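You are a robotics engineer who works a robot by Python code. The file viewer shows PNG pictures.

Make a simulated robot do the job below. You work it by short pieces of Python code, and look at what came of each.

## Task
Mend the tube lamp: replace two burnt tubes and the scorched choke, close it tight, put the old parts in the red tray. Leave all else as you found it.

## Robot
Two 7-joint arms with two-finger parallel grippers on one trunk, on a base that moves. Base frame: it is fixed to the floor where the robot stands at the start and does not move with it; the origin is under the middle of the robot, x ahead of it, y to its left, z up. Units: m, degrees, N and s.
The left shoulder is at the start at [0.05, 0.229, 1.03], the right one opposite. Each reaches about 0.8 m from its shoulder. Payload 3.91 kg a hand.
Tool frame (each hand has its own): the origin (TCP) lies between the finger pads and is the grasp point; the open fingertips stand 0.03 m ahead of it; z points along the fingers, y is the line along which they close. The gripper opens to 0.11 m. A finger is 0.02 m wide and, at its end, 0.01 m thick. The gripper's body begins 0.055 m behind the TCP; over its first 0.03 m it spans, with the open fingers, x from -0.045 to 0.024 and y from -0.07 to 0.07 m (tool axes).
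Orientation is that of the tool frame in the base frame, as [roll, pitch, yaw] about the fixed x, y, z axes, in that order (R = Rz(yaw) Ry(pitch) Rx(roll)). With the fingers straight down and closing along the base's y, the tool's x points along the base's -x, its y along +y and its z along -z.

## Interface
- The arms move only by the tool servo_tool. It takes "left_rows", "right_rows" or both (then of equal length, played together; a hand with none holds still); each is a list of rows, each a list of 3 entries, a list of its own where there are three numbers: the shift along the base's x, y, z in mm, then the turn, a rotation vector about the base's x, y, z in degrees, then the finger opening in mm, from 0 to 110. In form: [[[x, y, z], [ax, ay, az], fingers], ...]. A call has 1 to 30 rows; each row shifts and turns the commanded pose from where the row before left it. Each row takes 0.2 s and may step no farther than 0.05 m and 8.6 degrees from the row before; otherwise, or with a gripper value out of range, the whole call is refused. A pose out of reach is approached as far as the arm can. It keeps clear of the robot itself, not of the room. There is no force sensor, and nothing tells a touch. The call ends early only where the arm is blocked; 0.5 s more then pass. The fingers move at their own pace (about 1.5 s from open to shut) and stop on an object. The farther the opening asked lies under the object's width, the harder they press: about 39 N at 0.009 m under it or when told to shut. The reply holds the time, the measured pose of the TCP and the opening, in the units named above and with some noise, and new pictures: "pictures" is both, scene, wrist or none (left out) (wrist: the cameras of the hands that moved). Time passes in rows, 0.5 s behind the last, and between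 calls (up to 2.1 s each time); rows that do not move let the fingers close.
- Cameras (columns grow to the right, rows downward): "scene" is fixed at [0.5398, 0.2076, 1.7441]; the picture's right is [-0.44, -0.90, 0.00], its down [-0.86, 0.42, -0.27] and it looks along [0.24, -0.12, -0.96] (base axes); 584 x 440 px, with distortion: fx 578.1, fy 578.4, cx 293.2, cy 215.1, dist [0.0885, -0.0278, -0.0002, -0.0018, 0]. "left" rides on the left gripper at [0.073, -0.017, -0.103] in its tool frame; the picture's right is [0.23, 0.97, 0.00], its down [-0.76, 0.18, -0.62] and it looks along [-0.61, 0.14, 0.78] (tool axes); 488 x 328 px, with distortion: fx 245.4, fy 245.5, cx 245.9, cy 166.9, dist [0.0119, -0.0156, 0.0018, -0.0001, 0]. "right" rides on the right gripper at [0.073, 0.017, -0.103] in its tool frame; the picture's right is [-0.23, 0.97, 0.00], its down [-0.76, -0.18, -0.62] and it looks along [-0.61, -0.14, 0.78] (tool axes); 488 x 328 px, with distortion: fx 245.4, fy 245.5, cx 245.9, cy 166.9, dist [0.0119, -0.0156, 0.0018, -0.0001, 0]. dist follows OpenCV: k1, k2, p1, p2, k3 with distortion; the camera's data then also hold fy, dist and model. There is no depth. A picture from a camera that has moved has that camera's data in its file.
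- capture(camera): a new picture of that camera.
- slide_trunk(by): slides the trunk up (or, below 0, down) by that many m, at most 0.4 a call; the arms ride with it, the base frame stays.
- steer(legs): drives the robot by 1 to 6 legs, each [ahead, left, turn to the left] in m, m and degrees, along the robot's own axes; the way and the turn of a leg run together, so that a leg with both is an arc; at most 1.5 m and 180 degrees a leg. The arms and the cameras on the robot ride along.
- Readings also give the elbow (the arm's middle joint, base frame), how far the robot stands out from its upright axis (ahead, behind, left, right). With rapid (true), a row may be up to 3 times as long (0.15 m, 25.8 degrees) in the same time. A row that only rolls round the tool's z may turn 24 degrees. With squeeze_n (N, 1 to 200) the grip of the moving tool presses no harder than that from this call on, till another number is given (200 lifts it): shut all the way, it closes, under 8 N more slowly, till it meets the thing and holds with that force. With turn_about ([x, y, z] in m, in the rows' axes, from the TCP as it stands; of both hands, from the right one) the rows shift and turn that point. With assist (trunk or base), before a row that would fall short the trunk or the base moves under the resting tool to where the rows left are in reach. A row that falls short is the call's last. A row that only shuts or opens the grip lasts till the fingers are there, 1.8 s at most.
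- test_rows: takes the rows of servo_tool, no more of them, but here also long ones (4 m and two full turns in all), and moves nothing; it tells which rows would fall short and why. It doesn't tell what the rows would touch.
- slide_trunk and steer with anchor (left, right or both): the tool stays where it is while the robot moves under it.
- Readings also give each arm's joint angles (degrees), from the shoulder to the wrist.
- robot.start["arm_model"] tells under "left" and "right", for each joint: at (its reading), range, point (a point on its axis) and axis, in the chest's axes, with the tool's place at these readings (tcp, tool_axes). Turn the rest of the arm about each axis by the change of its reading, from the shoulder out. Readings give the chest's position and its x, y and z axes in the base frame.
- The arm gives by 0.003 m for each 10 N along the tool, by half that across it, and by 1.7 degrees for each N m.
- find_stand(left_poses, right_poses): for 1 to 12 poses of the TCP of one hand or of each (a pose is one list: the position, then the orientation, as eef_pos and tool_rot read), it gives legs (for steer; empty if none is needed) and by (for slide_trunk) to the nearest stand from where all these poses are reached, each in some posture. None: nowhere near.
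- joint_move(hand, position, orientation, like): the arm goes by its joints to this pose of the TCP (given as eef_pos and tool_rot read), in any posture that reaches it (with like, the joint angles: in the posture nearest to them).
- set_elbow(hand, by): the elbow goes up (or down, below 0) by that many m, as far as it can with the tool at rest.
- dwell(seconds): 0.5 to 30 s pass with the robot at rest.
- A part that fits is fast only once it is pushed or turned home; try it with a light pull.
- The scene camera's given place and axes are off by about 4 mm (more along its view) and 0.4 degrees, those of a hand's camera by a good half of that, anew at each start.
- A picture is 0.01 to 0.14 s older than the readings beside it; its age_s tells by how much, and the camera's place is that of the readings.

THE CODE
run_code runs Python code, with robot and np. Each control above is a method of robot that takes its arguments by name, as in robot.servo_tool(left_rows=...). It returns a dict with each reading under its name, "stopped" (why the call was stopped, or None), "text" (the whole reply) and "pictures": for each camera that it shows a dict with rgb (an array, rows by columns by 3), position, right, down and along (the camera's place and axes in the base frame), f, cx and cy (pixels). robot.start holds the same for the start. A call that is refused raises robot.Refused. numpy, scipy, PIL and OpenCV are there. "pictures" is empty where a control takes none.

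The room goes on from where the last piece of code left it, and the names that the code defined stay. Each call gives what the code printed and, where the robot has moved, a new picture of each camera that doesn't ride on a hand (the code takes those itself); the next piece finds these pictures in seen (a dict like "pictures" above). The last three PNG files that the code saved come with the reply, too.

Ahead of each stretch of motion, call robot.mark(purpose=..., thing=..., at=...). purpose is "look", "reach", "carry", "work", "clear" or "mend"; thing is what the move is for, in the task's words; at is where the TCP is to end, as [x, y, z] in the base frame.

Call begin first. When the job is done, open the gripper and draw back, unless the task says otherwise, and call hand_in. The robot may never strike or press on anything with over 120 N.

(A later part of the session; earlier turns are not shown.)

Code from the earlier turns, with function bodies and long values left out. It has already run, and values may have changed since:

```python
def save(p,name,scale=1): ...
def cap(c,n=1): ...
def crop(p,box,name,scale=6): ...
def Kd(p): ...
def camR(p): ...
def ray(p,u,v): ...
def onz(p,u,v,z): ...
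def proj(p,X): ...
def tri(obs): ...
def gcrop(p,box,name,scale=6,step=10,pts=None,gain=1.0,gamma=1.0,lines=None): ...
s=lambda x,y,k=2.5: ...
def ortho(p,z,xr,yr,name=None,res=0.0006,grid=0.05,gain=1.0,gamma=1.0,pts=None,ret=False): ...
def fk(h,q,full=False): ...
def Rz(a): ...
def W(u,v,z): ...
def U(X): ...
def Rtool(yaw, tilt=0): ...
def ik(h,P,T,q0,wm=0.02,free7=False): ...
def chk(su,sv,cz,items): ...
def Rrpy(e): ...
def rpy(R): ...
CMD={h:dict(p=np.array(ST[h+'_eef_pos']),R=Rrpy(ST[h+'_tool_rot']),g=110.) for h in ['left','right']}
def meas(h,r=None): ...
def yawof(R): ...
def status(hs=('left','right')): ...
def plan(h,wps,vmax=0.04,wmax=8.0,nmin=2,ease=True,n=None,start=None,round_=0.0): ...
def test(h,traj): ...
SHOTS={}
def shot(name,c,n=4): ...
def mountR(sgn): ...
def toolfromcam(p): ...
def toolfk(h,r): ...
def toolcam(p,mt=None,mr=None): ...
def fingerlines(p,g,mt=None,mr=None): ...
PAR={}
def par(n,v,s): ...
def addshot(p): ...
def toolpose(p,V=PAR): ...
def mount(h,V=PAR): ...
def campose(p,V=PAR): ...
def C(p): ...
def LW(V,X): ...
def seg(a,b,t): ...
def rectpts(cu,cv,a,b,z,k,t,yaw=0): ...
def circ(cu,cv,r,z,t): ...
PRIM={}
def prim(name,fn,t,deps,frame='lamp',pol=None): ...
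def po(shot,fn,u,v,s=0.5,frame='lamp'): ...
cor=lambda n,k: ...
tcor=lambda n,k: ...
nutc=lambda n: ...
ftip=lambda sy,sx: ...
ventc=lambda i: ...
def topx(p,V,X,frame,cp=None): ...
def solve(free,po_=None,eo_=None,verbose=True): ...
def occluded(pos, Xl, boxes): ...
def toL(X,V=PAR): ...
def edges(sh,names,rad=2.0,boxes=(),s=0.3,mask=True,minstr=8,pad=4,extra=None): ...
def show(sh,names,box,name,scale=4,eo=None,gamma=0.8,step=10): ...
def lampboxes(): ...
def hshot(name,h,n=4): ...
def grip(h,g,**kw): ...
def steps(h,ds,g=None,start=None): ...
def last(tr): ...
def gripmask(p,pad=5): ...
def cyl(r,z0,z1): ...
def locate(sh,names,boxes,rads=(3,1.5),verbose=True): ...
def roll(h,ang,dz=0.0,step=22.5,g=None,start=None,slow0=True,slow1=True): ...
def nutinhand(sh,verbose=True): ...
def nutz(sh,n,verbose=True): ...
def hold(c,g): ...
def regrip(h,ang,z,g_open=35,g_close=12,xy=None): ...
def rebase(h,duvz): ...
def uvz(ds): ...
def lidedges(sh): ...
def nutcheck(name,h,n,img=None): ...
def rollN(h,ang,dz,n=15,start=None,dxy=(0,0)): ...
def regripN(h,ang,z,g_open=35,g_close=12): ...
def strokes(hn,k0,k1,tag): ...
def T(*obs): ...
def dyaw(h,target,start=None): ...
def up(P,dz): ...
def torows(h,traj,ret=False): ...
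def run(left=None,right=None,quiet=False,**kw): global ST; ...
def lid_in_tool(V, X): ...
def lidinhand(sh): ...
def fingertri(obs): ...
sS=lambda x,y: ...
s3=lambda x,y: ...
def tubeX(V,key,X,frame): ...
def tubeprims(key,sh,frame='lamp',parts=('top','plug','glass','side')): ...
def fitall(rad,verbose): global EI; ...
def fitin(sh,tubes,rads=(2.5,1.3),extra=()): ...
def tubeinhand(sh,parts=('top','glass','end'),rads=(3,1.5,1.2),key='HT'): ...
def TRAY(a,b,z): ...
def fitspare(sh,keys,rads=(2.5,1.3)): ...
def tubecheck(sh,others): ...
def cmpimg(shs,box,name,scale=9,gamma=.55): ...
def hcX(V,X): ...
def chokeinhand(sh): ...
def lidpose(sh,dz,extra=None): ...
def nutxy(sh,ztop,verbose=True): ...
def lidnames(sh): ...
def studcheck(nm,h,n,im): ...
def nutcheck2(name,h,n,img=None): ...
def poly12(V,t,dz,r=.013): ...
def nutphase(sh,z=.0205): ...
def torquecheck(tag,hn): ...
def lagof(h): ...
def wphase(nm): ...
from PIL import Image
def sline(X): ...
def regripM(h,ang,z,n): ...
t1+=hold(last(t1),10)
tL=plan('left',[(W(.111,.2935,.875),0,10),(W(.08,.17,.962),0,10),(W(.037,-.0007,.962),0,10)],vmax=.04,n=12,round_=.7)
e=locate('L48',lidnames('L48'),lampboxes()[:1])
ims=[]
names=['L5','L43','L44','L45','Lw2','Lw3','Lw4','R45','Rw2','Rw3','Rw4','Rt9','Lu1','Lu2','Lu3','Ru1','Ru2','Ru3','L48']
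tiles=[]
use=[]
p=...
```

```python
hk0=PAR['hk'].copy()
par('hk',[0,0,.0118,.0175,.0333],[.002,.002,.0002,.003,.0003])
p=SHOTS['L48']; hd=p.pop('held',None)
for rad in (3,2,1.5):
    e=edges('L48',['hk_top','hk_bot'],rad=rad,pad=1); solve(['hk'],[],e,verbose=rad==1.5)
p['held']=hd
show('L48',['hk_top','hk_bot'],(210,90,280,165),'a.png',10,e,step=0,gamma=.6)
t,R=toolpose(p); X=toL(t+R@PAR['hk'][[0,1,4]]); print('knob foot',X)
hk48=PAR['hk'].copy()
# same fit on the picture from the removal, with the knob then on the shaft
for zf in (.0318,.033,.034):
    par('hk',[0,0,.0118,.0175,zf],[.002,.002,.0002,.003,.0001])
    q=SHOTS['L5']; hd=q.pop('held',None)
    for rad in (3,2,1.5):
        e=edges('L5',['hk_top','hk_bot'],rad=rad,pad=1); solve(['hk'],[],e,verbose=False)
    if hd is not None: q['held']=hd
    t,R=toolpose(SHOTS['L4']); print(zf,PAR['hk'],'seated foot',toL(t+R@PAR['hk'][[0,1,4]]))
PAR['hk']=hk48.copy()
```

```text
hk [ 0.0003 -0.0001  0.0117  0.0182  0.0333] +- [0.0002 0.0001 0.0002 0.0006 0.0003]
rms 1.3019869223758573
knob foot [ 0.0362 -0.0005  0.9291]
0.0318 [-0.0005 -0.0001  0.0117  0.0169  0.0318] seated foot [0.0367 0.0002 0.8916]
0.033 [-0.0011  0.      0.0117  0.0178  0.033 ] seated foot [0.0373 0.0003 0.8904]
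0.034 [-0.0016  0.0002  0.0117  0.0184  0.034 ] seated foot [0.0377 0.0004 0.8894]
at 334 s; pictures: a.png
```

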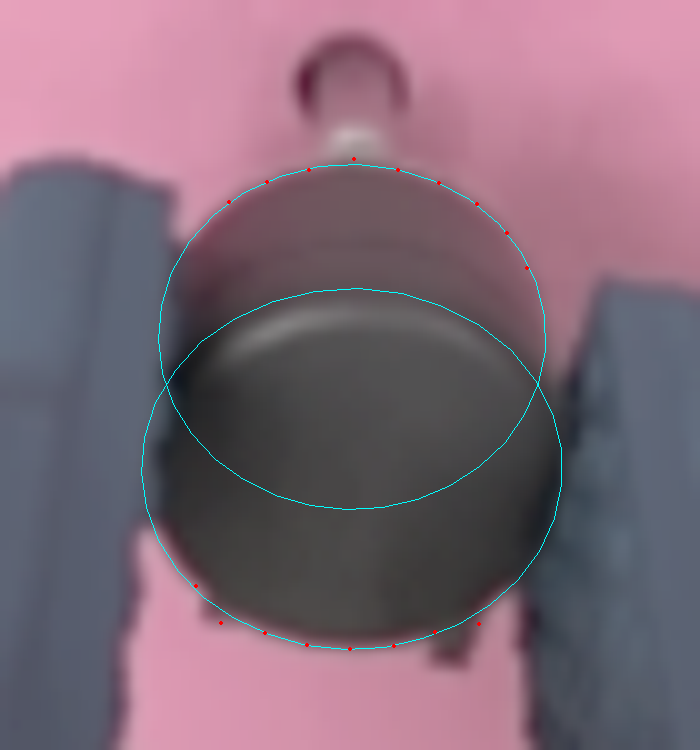

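```python
def knobcheck(nm):
    p=hshot(nm,'left',8); p['held']=cyl(.0135,.014,.036)
    locate(nm,lidnames(nm),lampboxes()[:1])
    par('hk',hk48,[.001,.001,.00005,.0001,.0001]); hd=p.pop('held')
    for rad in (3,1.5):
        e=edges(nm,['hk_top','hk_bot'],rad=rad,pad=1); solve(['hk'],[],e,verbose=False)
    p['held']=hd
    t,R=toolpose(p); print(' hk',np.round(PAR['hk']*1000,2),'foot',toL(t+R@hk48[[0,1,4]]))
    show(nm,['hk_top','hk_bot'],(190,70,300,175),'a.png',7,e,step=0,gamma=.6)
tL=steps('left',uvz([[.9,.7,-7],[0,0,-11],[0,0,-8],[0,0,-4],[0,0,-3]]))
robot.mark(purpose='carry',thing='knob',at=[float(x) for x in tL[-1][0]])
run(left=tL); knobcheck('L49')
```

```text
left t=335.0 pos [0.6939 0.0835 0.9296] uvz [0.0384 0.0015 0.9296] yaw -8.1 d(mm,uvz) [0.4 1.4 0.6] drot [0.04 0.3  0.23] grip 22.9 q [106.2, 26.6, -93.2, 101.6, -74.7, 91.3, -105.4]
L49 n 73 tool uvz [0.0375 0.0007 0.9294] vs cmd mm [-0.38  0.61  0.38] [0.01 0.25 0.18]
 hk [ 0.27  0.05 11.71 18.15 33.32] foot [0.0371 0.0006 0.8961]
at 335 s; pictures: scene, a.png
```

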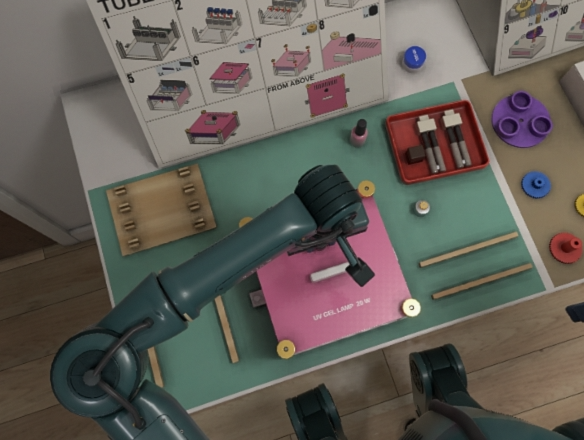

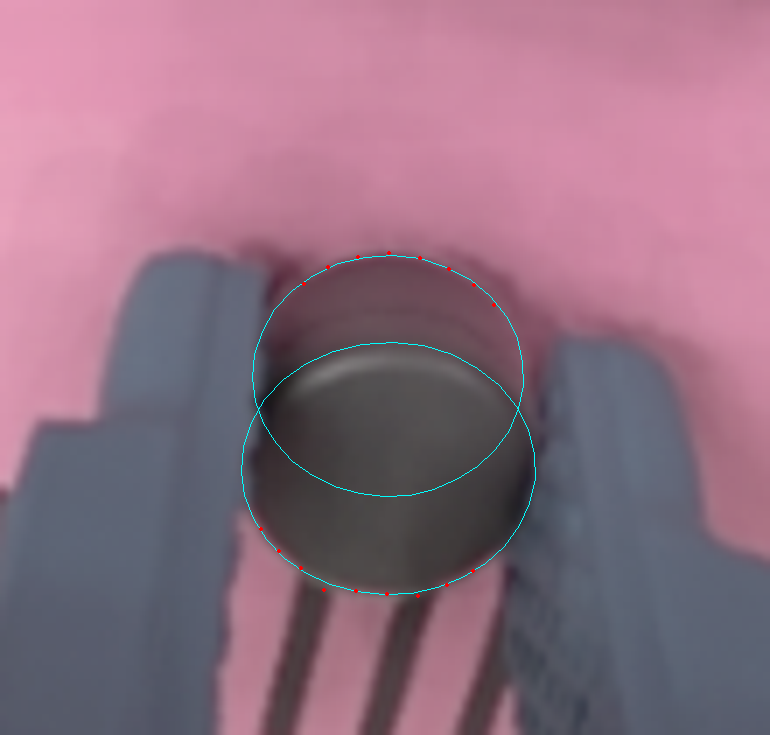

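```python
tL=steps('left',uvz([[0,-.3,-3],[0,0,-3],[0,0,-2],[0,0,-2],[0,0,0]]))
robot.mark(purpose='work',thing='knob',at=[float(x) for x in tL[-1][0]])
run(left=tL); knobcheck('L50')
```

```text
left t=336.1 pos [0.6918 0.0833 0.925 ] uvz [0.0363 0.001  0.925 ] yaw -8.2 d(mm,uvz) [-1.7  1.2  6. ] drot [-0.2   0.03  0.13] grip 22.9 q [105.5, 26.7, -93.4, 101.9, -75.5, 90.7, -105.3]
L50 n 61 tool uvz [0.0373 0.0003 0.9245] vs cmd mm [-0.71  0.56  5.45] [-0.19  0.11  0.07]
 hk [ 0.41 -0.09 11.72 18.14 33.32] foot [0.037  0.0001 0.8911]
at 336 s; pictures: scene, a.png
```

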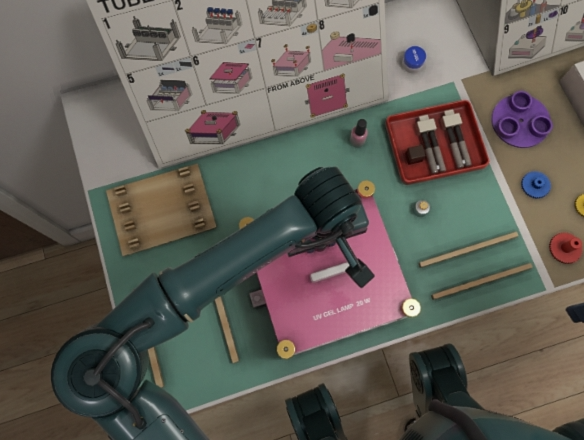

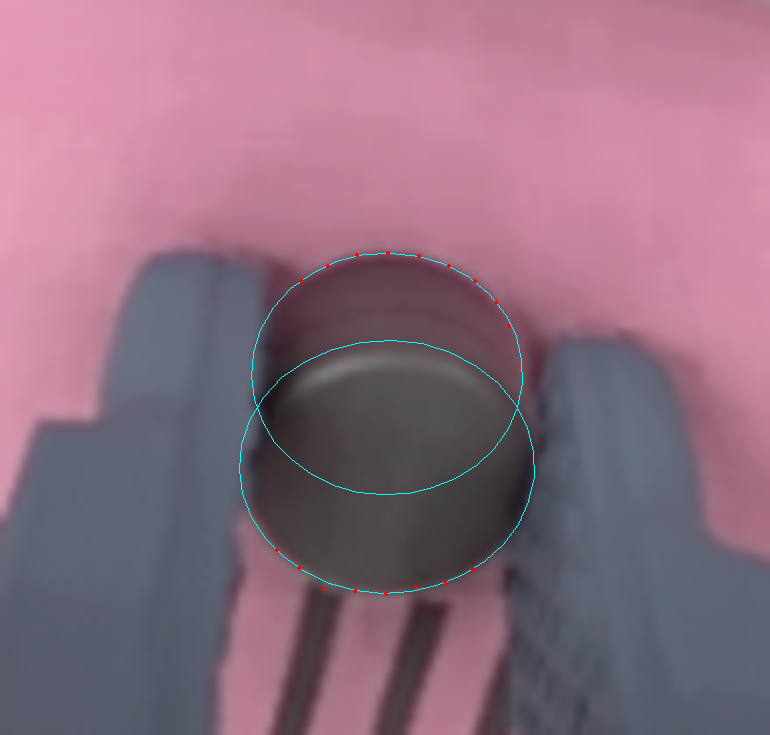

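```python
tL=steps('left',uvz([[0,0,3.5],[0,0,2],[0,0,1.3]]))
robot.mark(purpose='work',thing='knob',at=[float(x) for x in tL[-1][0]])
run(left=tL); knobcheck('L51')
```

```text
left t=336.9 pos [0.6919 0.0833 0.925 ] uvz [0.0364 0.001  0.925 ] yaw -8.2 d(mm,uvz) [-1.6  1.2 -0.8] drot [0.04 0.3  0.13] grip 22.9 q [105.6, 26.7, -93.3, 101.8, -75.3, 90.9, -105.4]
L51 n 61 tool uvz [0.0375 0.0003 0.9244] vs cmd mm [-0.45  0.48 -1.37] [-0.1   0.36  0.03]
 hk [ 0.43 -0.08 11.72 18.15 33.32] foot [0.0371 0.0001 0.8911]
at 337 s; pictures: scene, a.png
```

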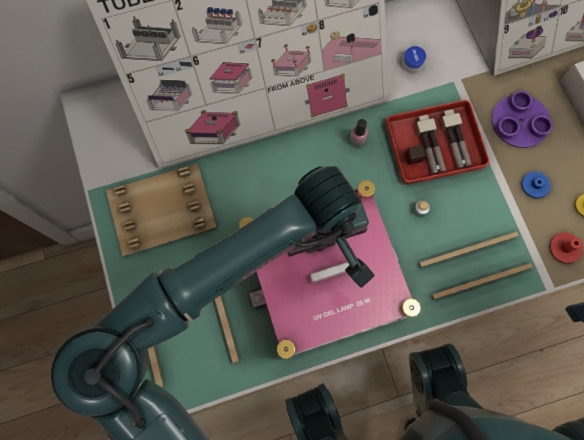

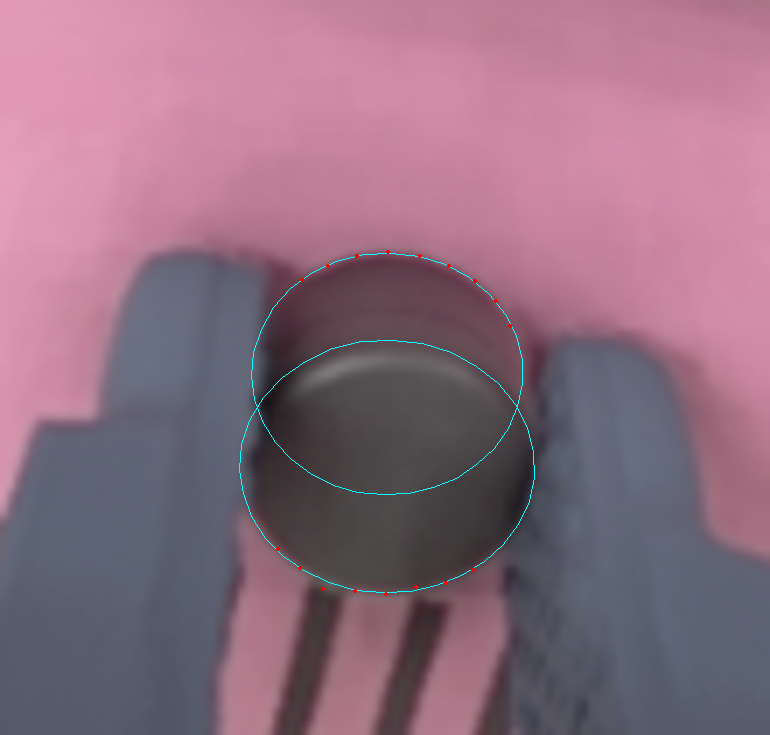

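```python
cL=CMD['left']; oL=hold(cL,42); uL=U(cL['p'])
tL=plan('left',[(W(uL[0],uL[1],.975),0,42),(W(-.12,.36,1.04),0,70)],vmax=.045,n=13,start=last(oL),round_=.6)
r=robot.test_rows(left_rows=torows('left',oL+tL)); print(r['text'])
if 'every row is in reach' in r['text']:
    robot.mark(purpose='clear',thing='knob',at=[float(x) for x in tL[-1][0]])
    run(left=oL+tL)
    p=shot('S61','scene',8); hshot('L52','left',4); hshot('R52','right',4)
    a=np.hstack([SHOTS['S0']['rgb'],p['rgb']]).astype(np.uint8)
    Image.fromarray(a).resize((int(a.shape[1]*1.7),int(a.shape[0]*1.7)),Image.LANCZOS).save('a.png')
    ims=[]
    for nm in ('S0','S61'):
        gcrop(SHOTS[nm],(230,90,500,370),'t.png',3.5,0); ims.append(np.array(Image.open('t.png')))
    Image.fromarray(np.hstack(ims)).save('b.png')
    d=np.abs(SHOTS['S0']['rgb'].astype(float)-p['rgb'].astype(float)).max(2)
    Image.fromarray(np.clip(d*4,0,255).astype(np.uint8)).resize((1168,880)).save('c.png')
```

```text
left hand would fall short: row 12, 13, 14 (row 12: joint 1, 6 at its end (1 is at the shoulder); short by 0.017 m and 0.0 degrees; another posture of the arm reaches the last pose; with assist the robot looks for a place from which the rows are in reach)
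at 337 s; pictures: scene
```

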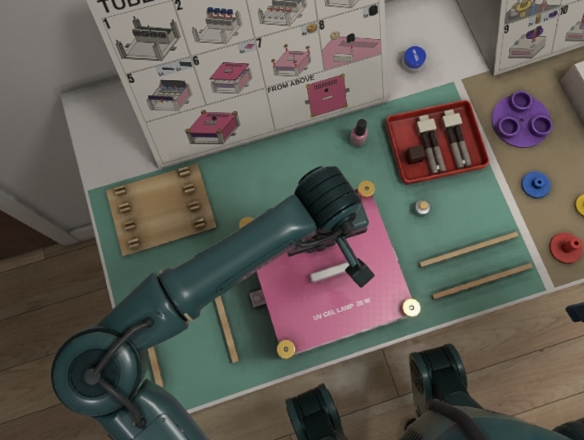

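```python
tL=plan('left',[(W(uL[0],uL[1],.975),0,42),(W(-.04,.33,1.02),40,70)],vmax=.045,n=12,start=last(oL),round_=.6)
r=robot.test_rows(left_rows=torows('left',oL+tL)); print(r['text'])
for a in tL: print(U(a[0]).round(3),'%.0f'%yawof(a[1]))
if 'every row is in reach' in r['text']:
    robot.mark(purpose='clear',thing='knob',at=[float(x) for x in tL[-1][0]])
    run(left=oL+tL)
    p=shot('S61','scene',8); hshot('L52','left',4); hshot('R52','right',4)
    ims=[]
    for nm in ('S0','S61'):
        gcrop(SHOTS[nm],(230,90,500,370),'t.png',3.5,0); ims.append(np.array(Image.open('t.png')))
    a=np.hstack([SHOTS['S0']['rgb'],p['rgb']]).astype(np.uint8)
    Image.fromarray(a).resize((int(a.shape[1]*1.7),int(a.shape[0]*1.7)),Image.LANCZOS).save('a.png')
    Image.fromarray(np.hstack(ims)).save('b.png')
    d=np.abs(SHOTS['S0']['rgb'].astype(float)-p['rgb'].astype(float)).max(2)
    Image.fromarray(np.clip(d*4,0,255).astype(np.uint8)).resize((1168,880)).save('c.png')
```

```text
every row is in reach
[ 0.038 -0.     0.944] -8
[0.035 0.011 0.971] -8
[0.028 0.041 0.981] -3
[0.02  0.077 0.986] 1
[0.011 0.113 0.99 ] 5
[0.003 0.148 0.995] 10
[-0.006  0.184  1.   ] 14
[-0.014  0.22   1.005] 18
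[-0.022  0.255  1.01 ] 23
[-0.031  0.291  1.015] 27
[-0.037  0.318  1.018] 30
[-0.04  0.33  1.02] 32
left t=340.4 pos [0.6644 0.4208 1.0205] uvz [-0.0397  0.331   1.0205] yaw 31.5 d(mm,uvz) [0.3 1.  0.5] drot [-0.22 -0.02 -0.17] grip 70.3 q [128.1, 79.6, -97.8, 109.6, -72.3, 115.1, -106.7]
at 340 s; pictures: scene, a.png, b.png, c.png
```

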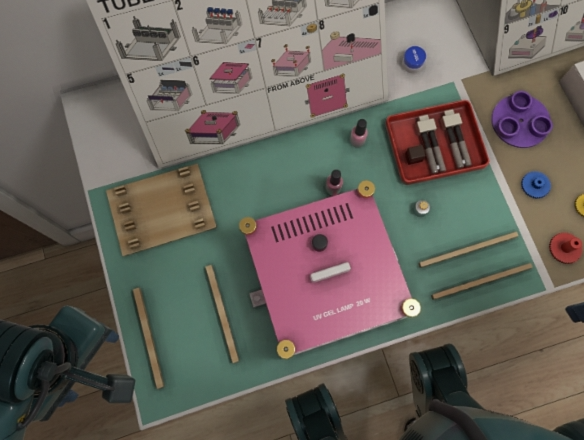

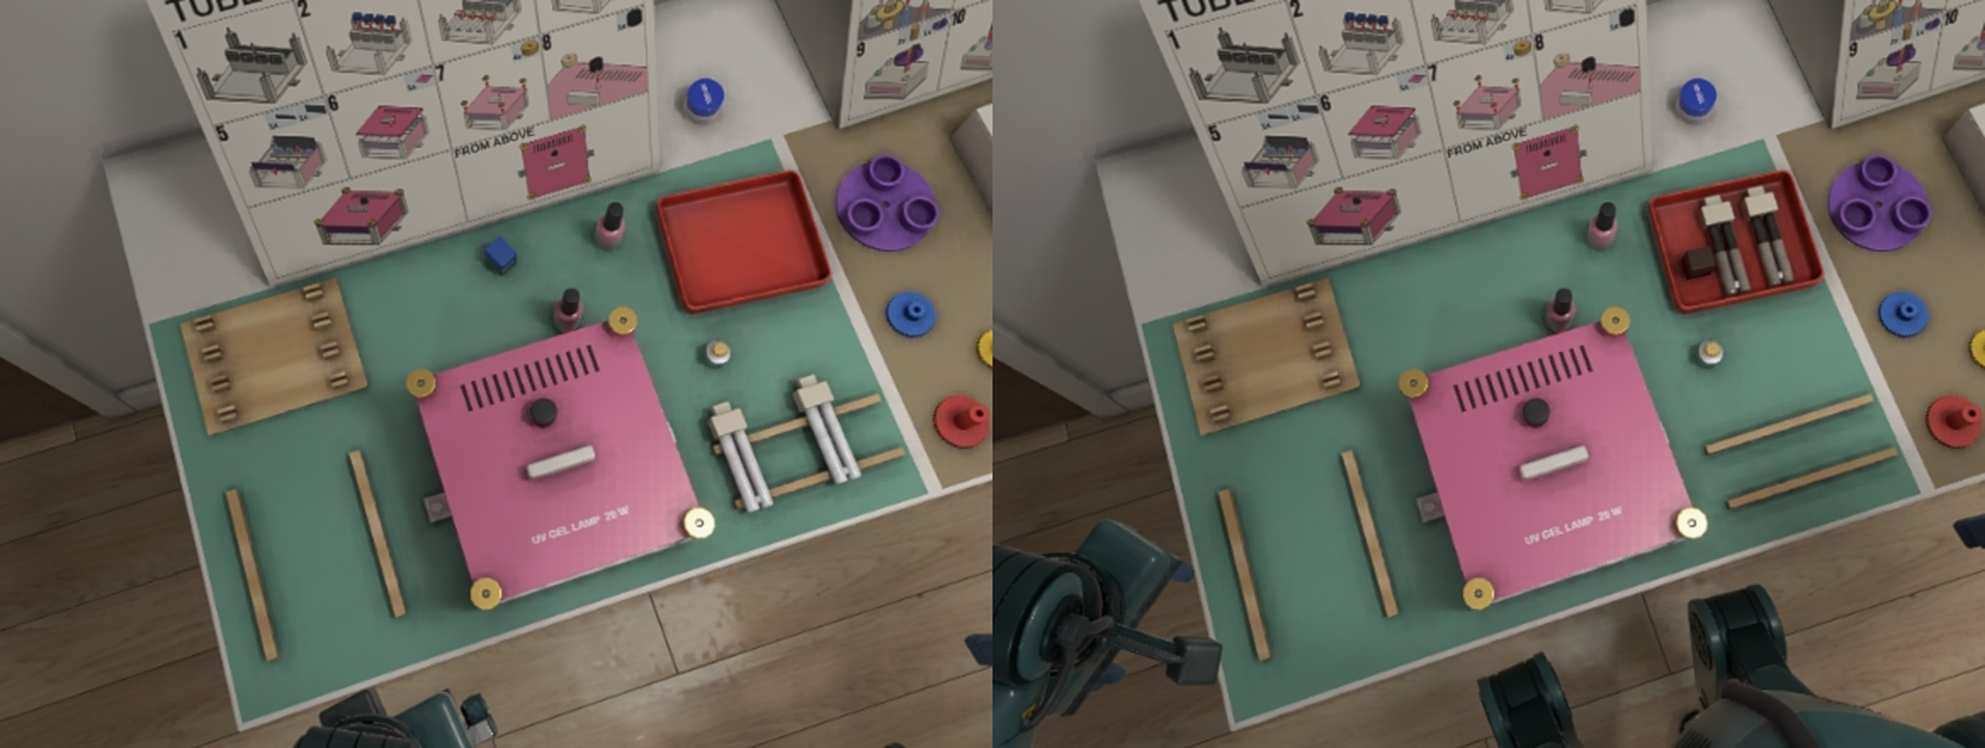

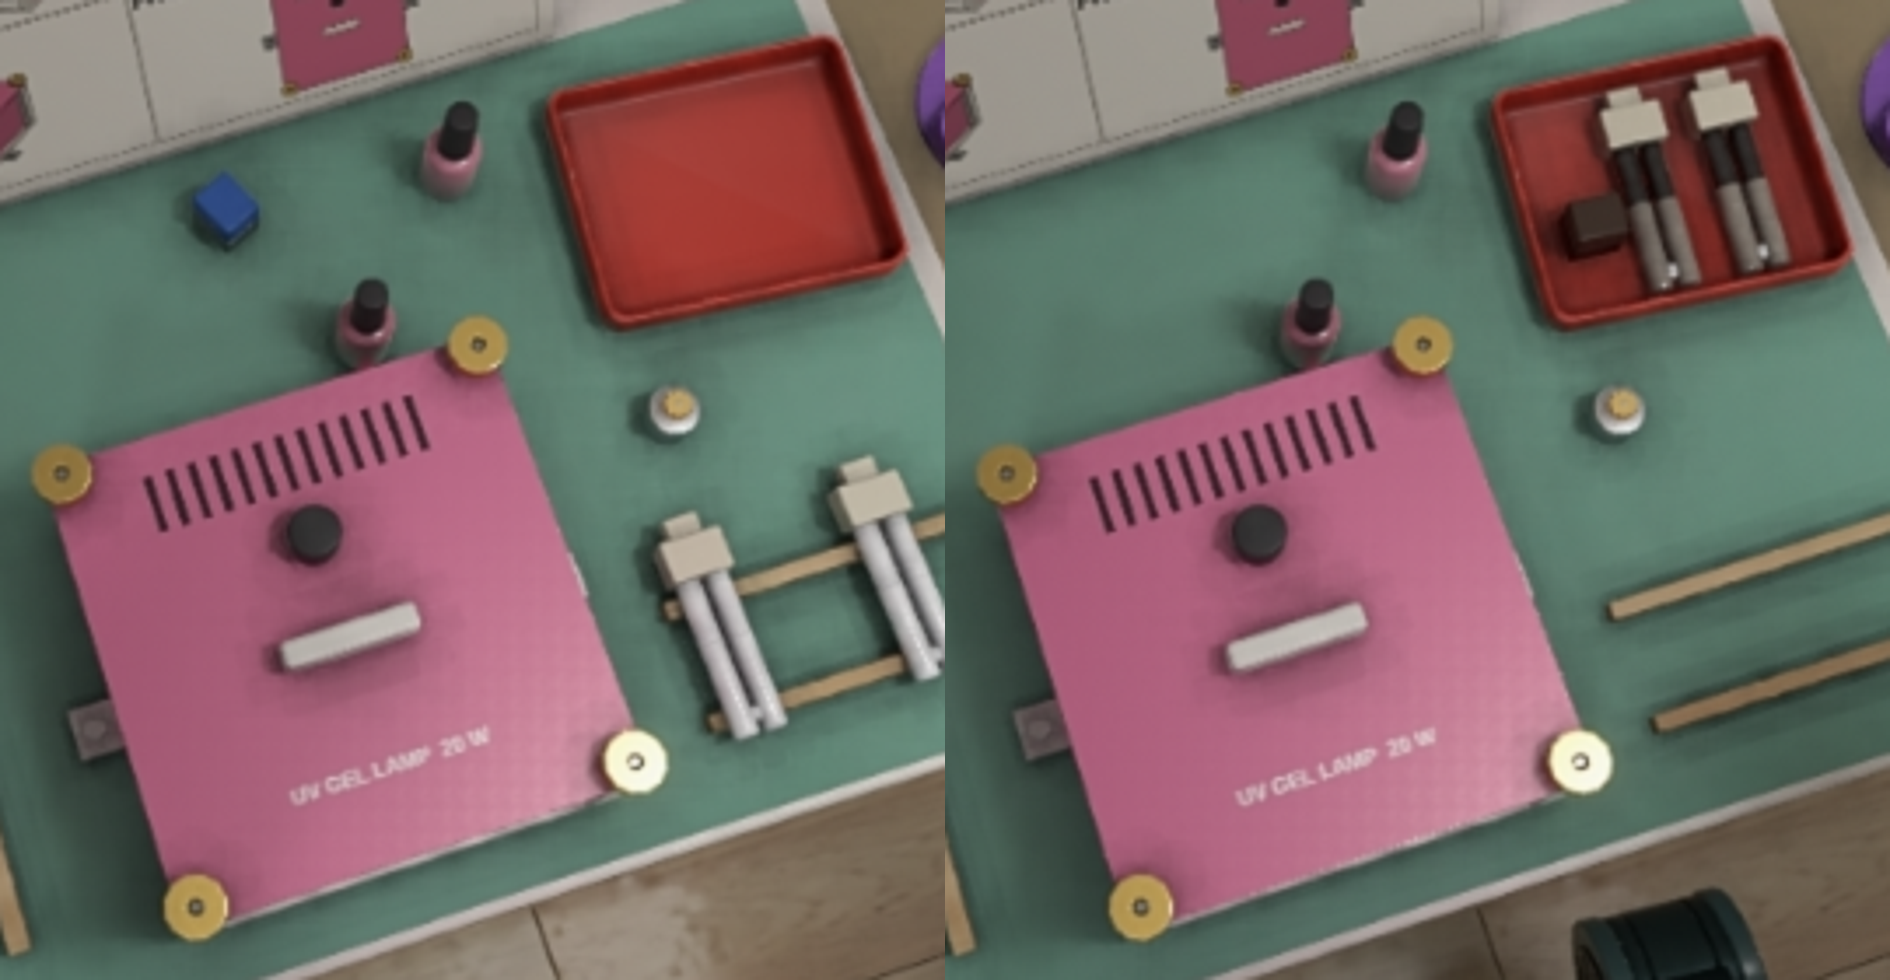

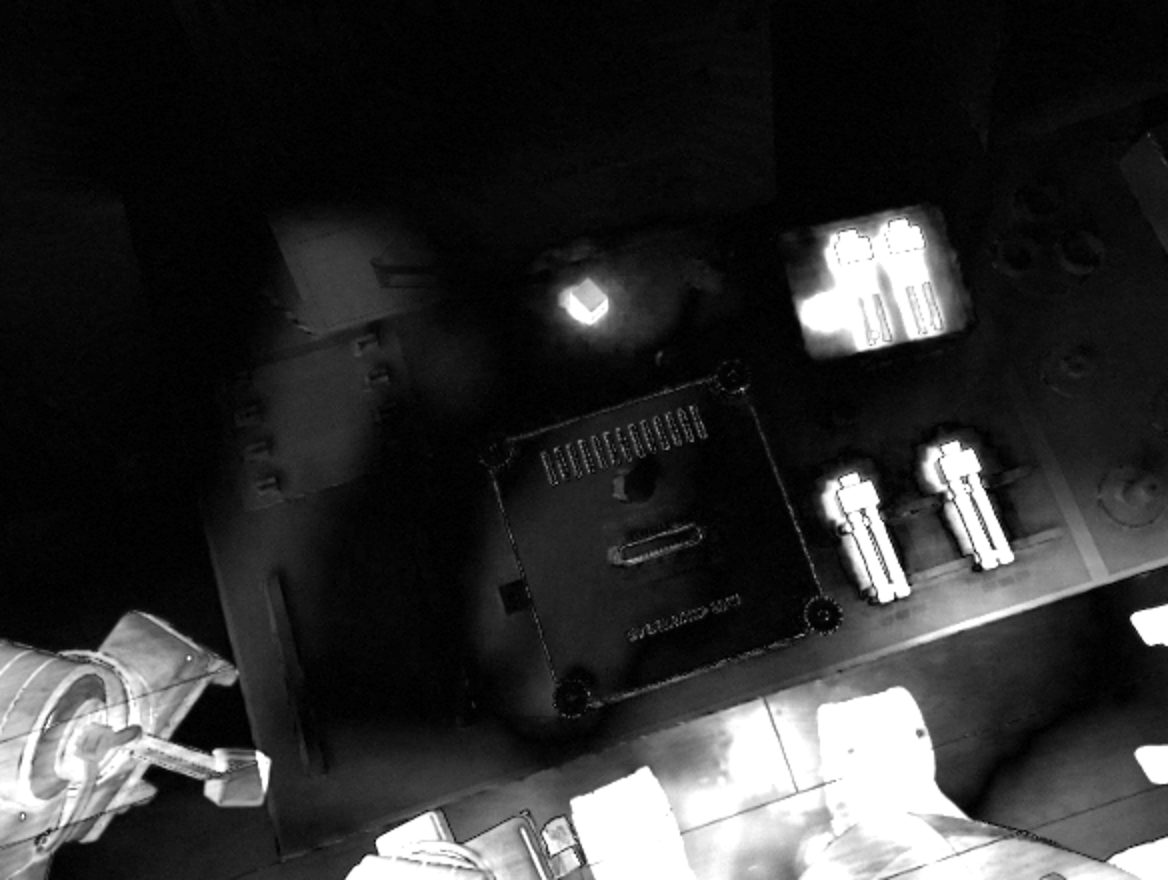

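```python
a=np.hstack([SHOTS['L52']['rgb'],SHOTS['R52']['rgb']]).astype(np.uint8)
Image.fromarray(a).resize((a.shape[1]*2,a.shape[0]*2),Image.LANCZOS).save('a.png')
status()
```

```text
left t=340.4 pos [0.6644 0.4208 1.0205] uvz [-0.0397  0.331   1.0205] yaw 31.5 d(mm,uvz) [0.3 1.  0.5] drot [-0.22 -0.02 -0.17] grip 70.3 q [128.1, 79.6, -97.8, 109.6, -72.3, 115.1, -106.7]
right t=340.4 pos [ 0.4529 -0.1856  1.0306] uvz [-0.1611 -0.2997  1.0306] yaw -179.3 d(mm,uvz) [-1.1  0.3  0.6] drot [-0.1  -0.4   0.03] grip 69.6 q [143.5, 67.9, -96.0, 138.3, -43.9, 103.0, 66.2]
at 340 s; pictures: a.png
```

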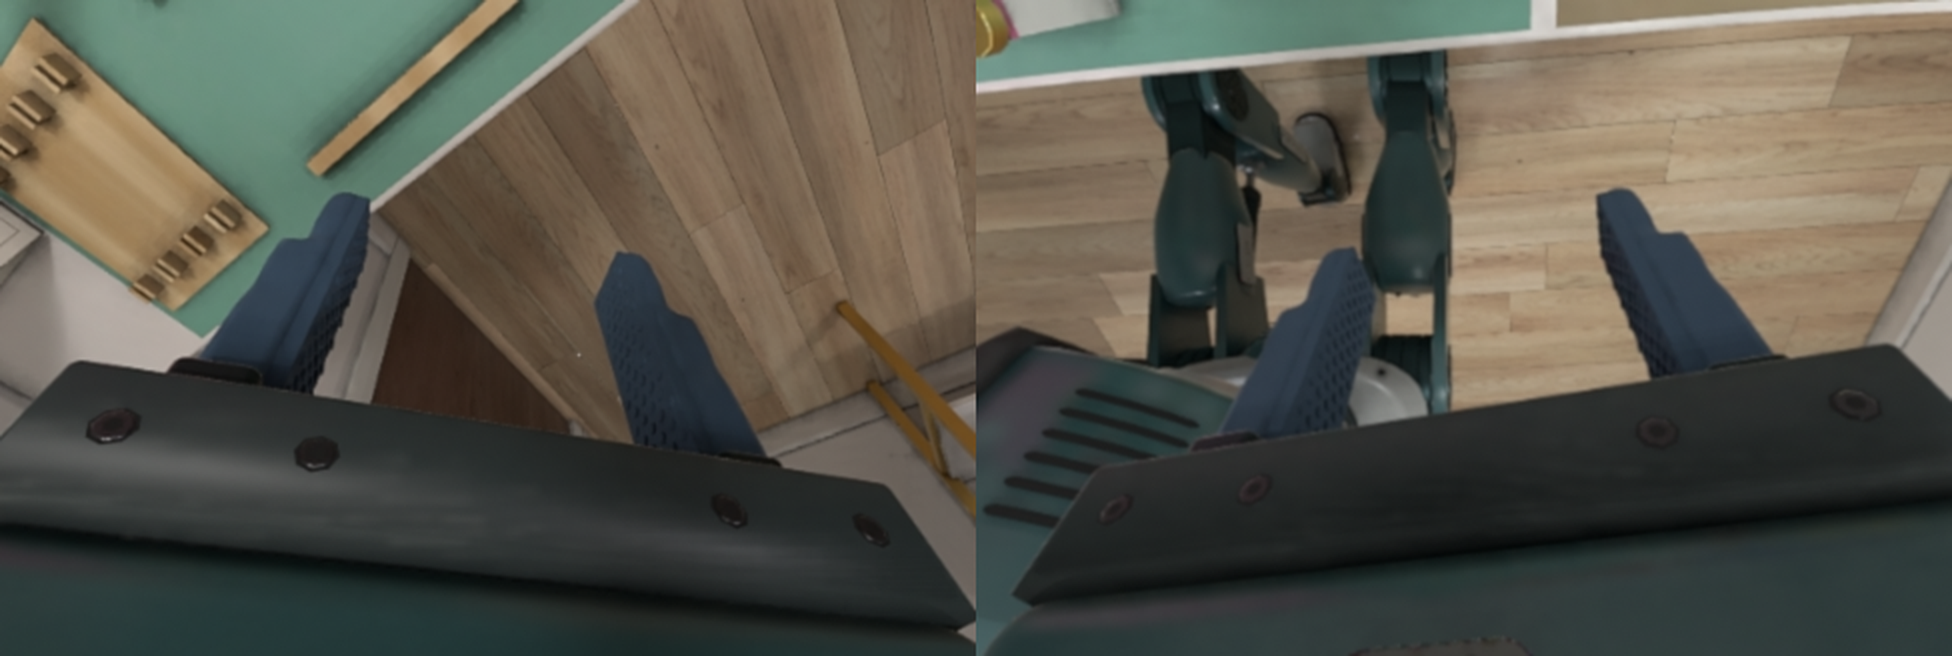

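Request:
hand_in()

```text
Handed in.
```

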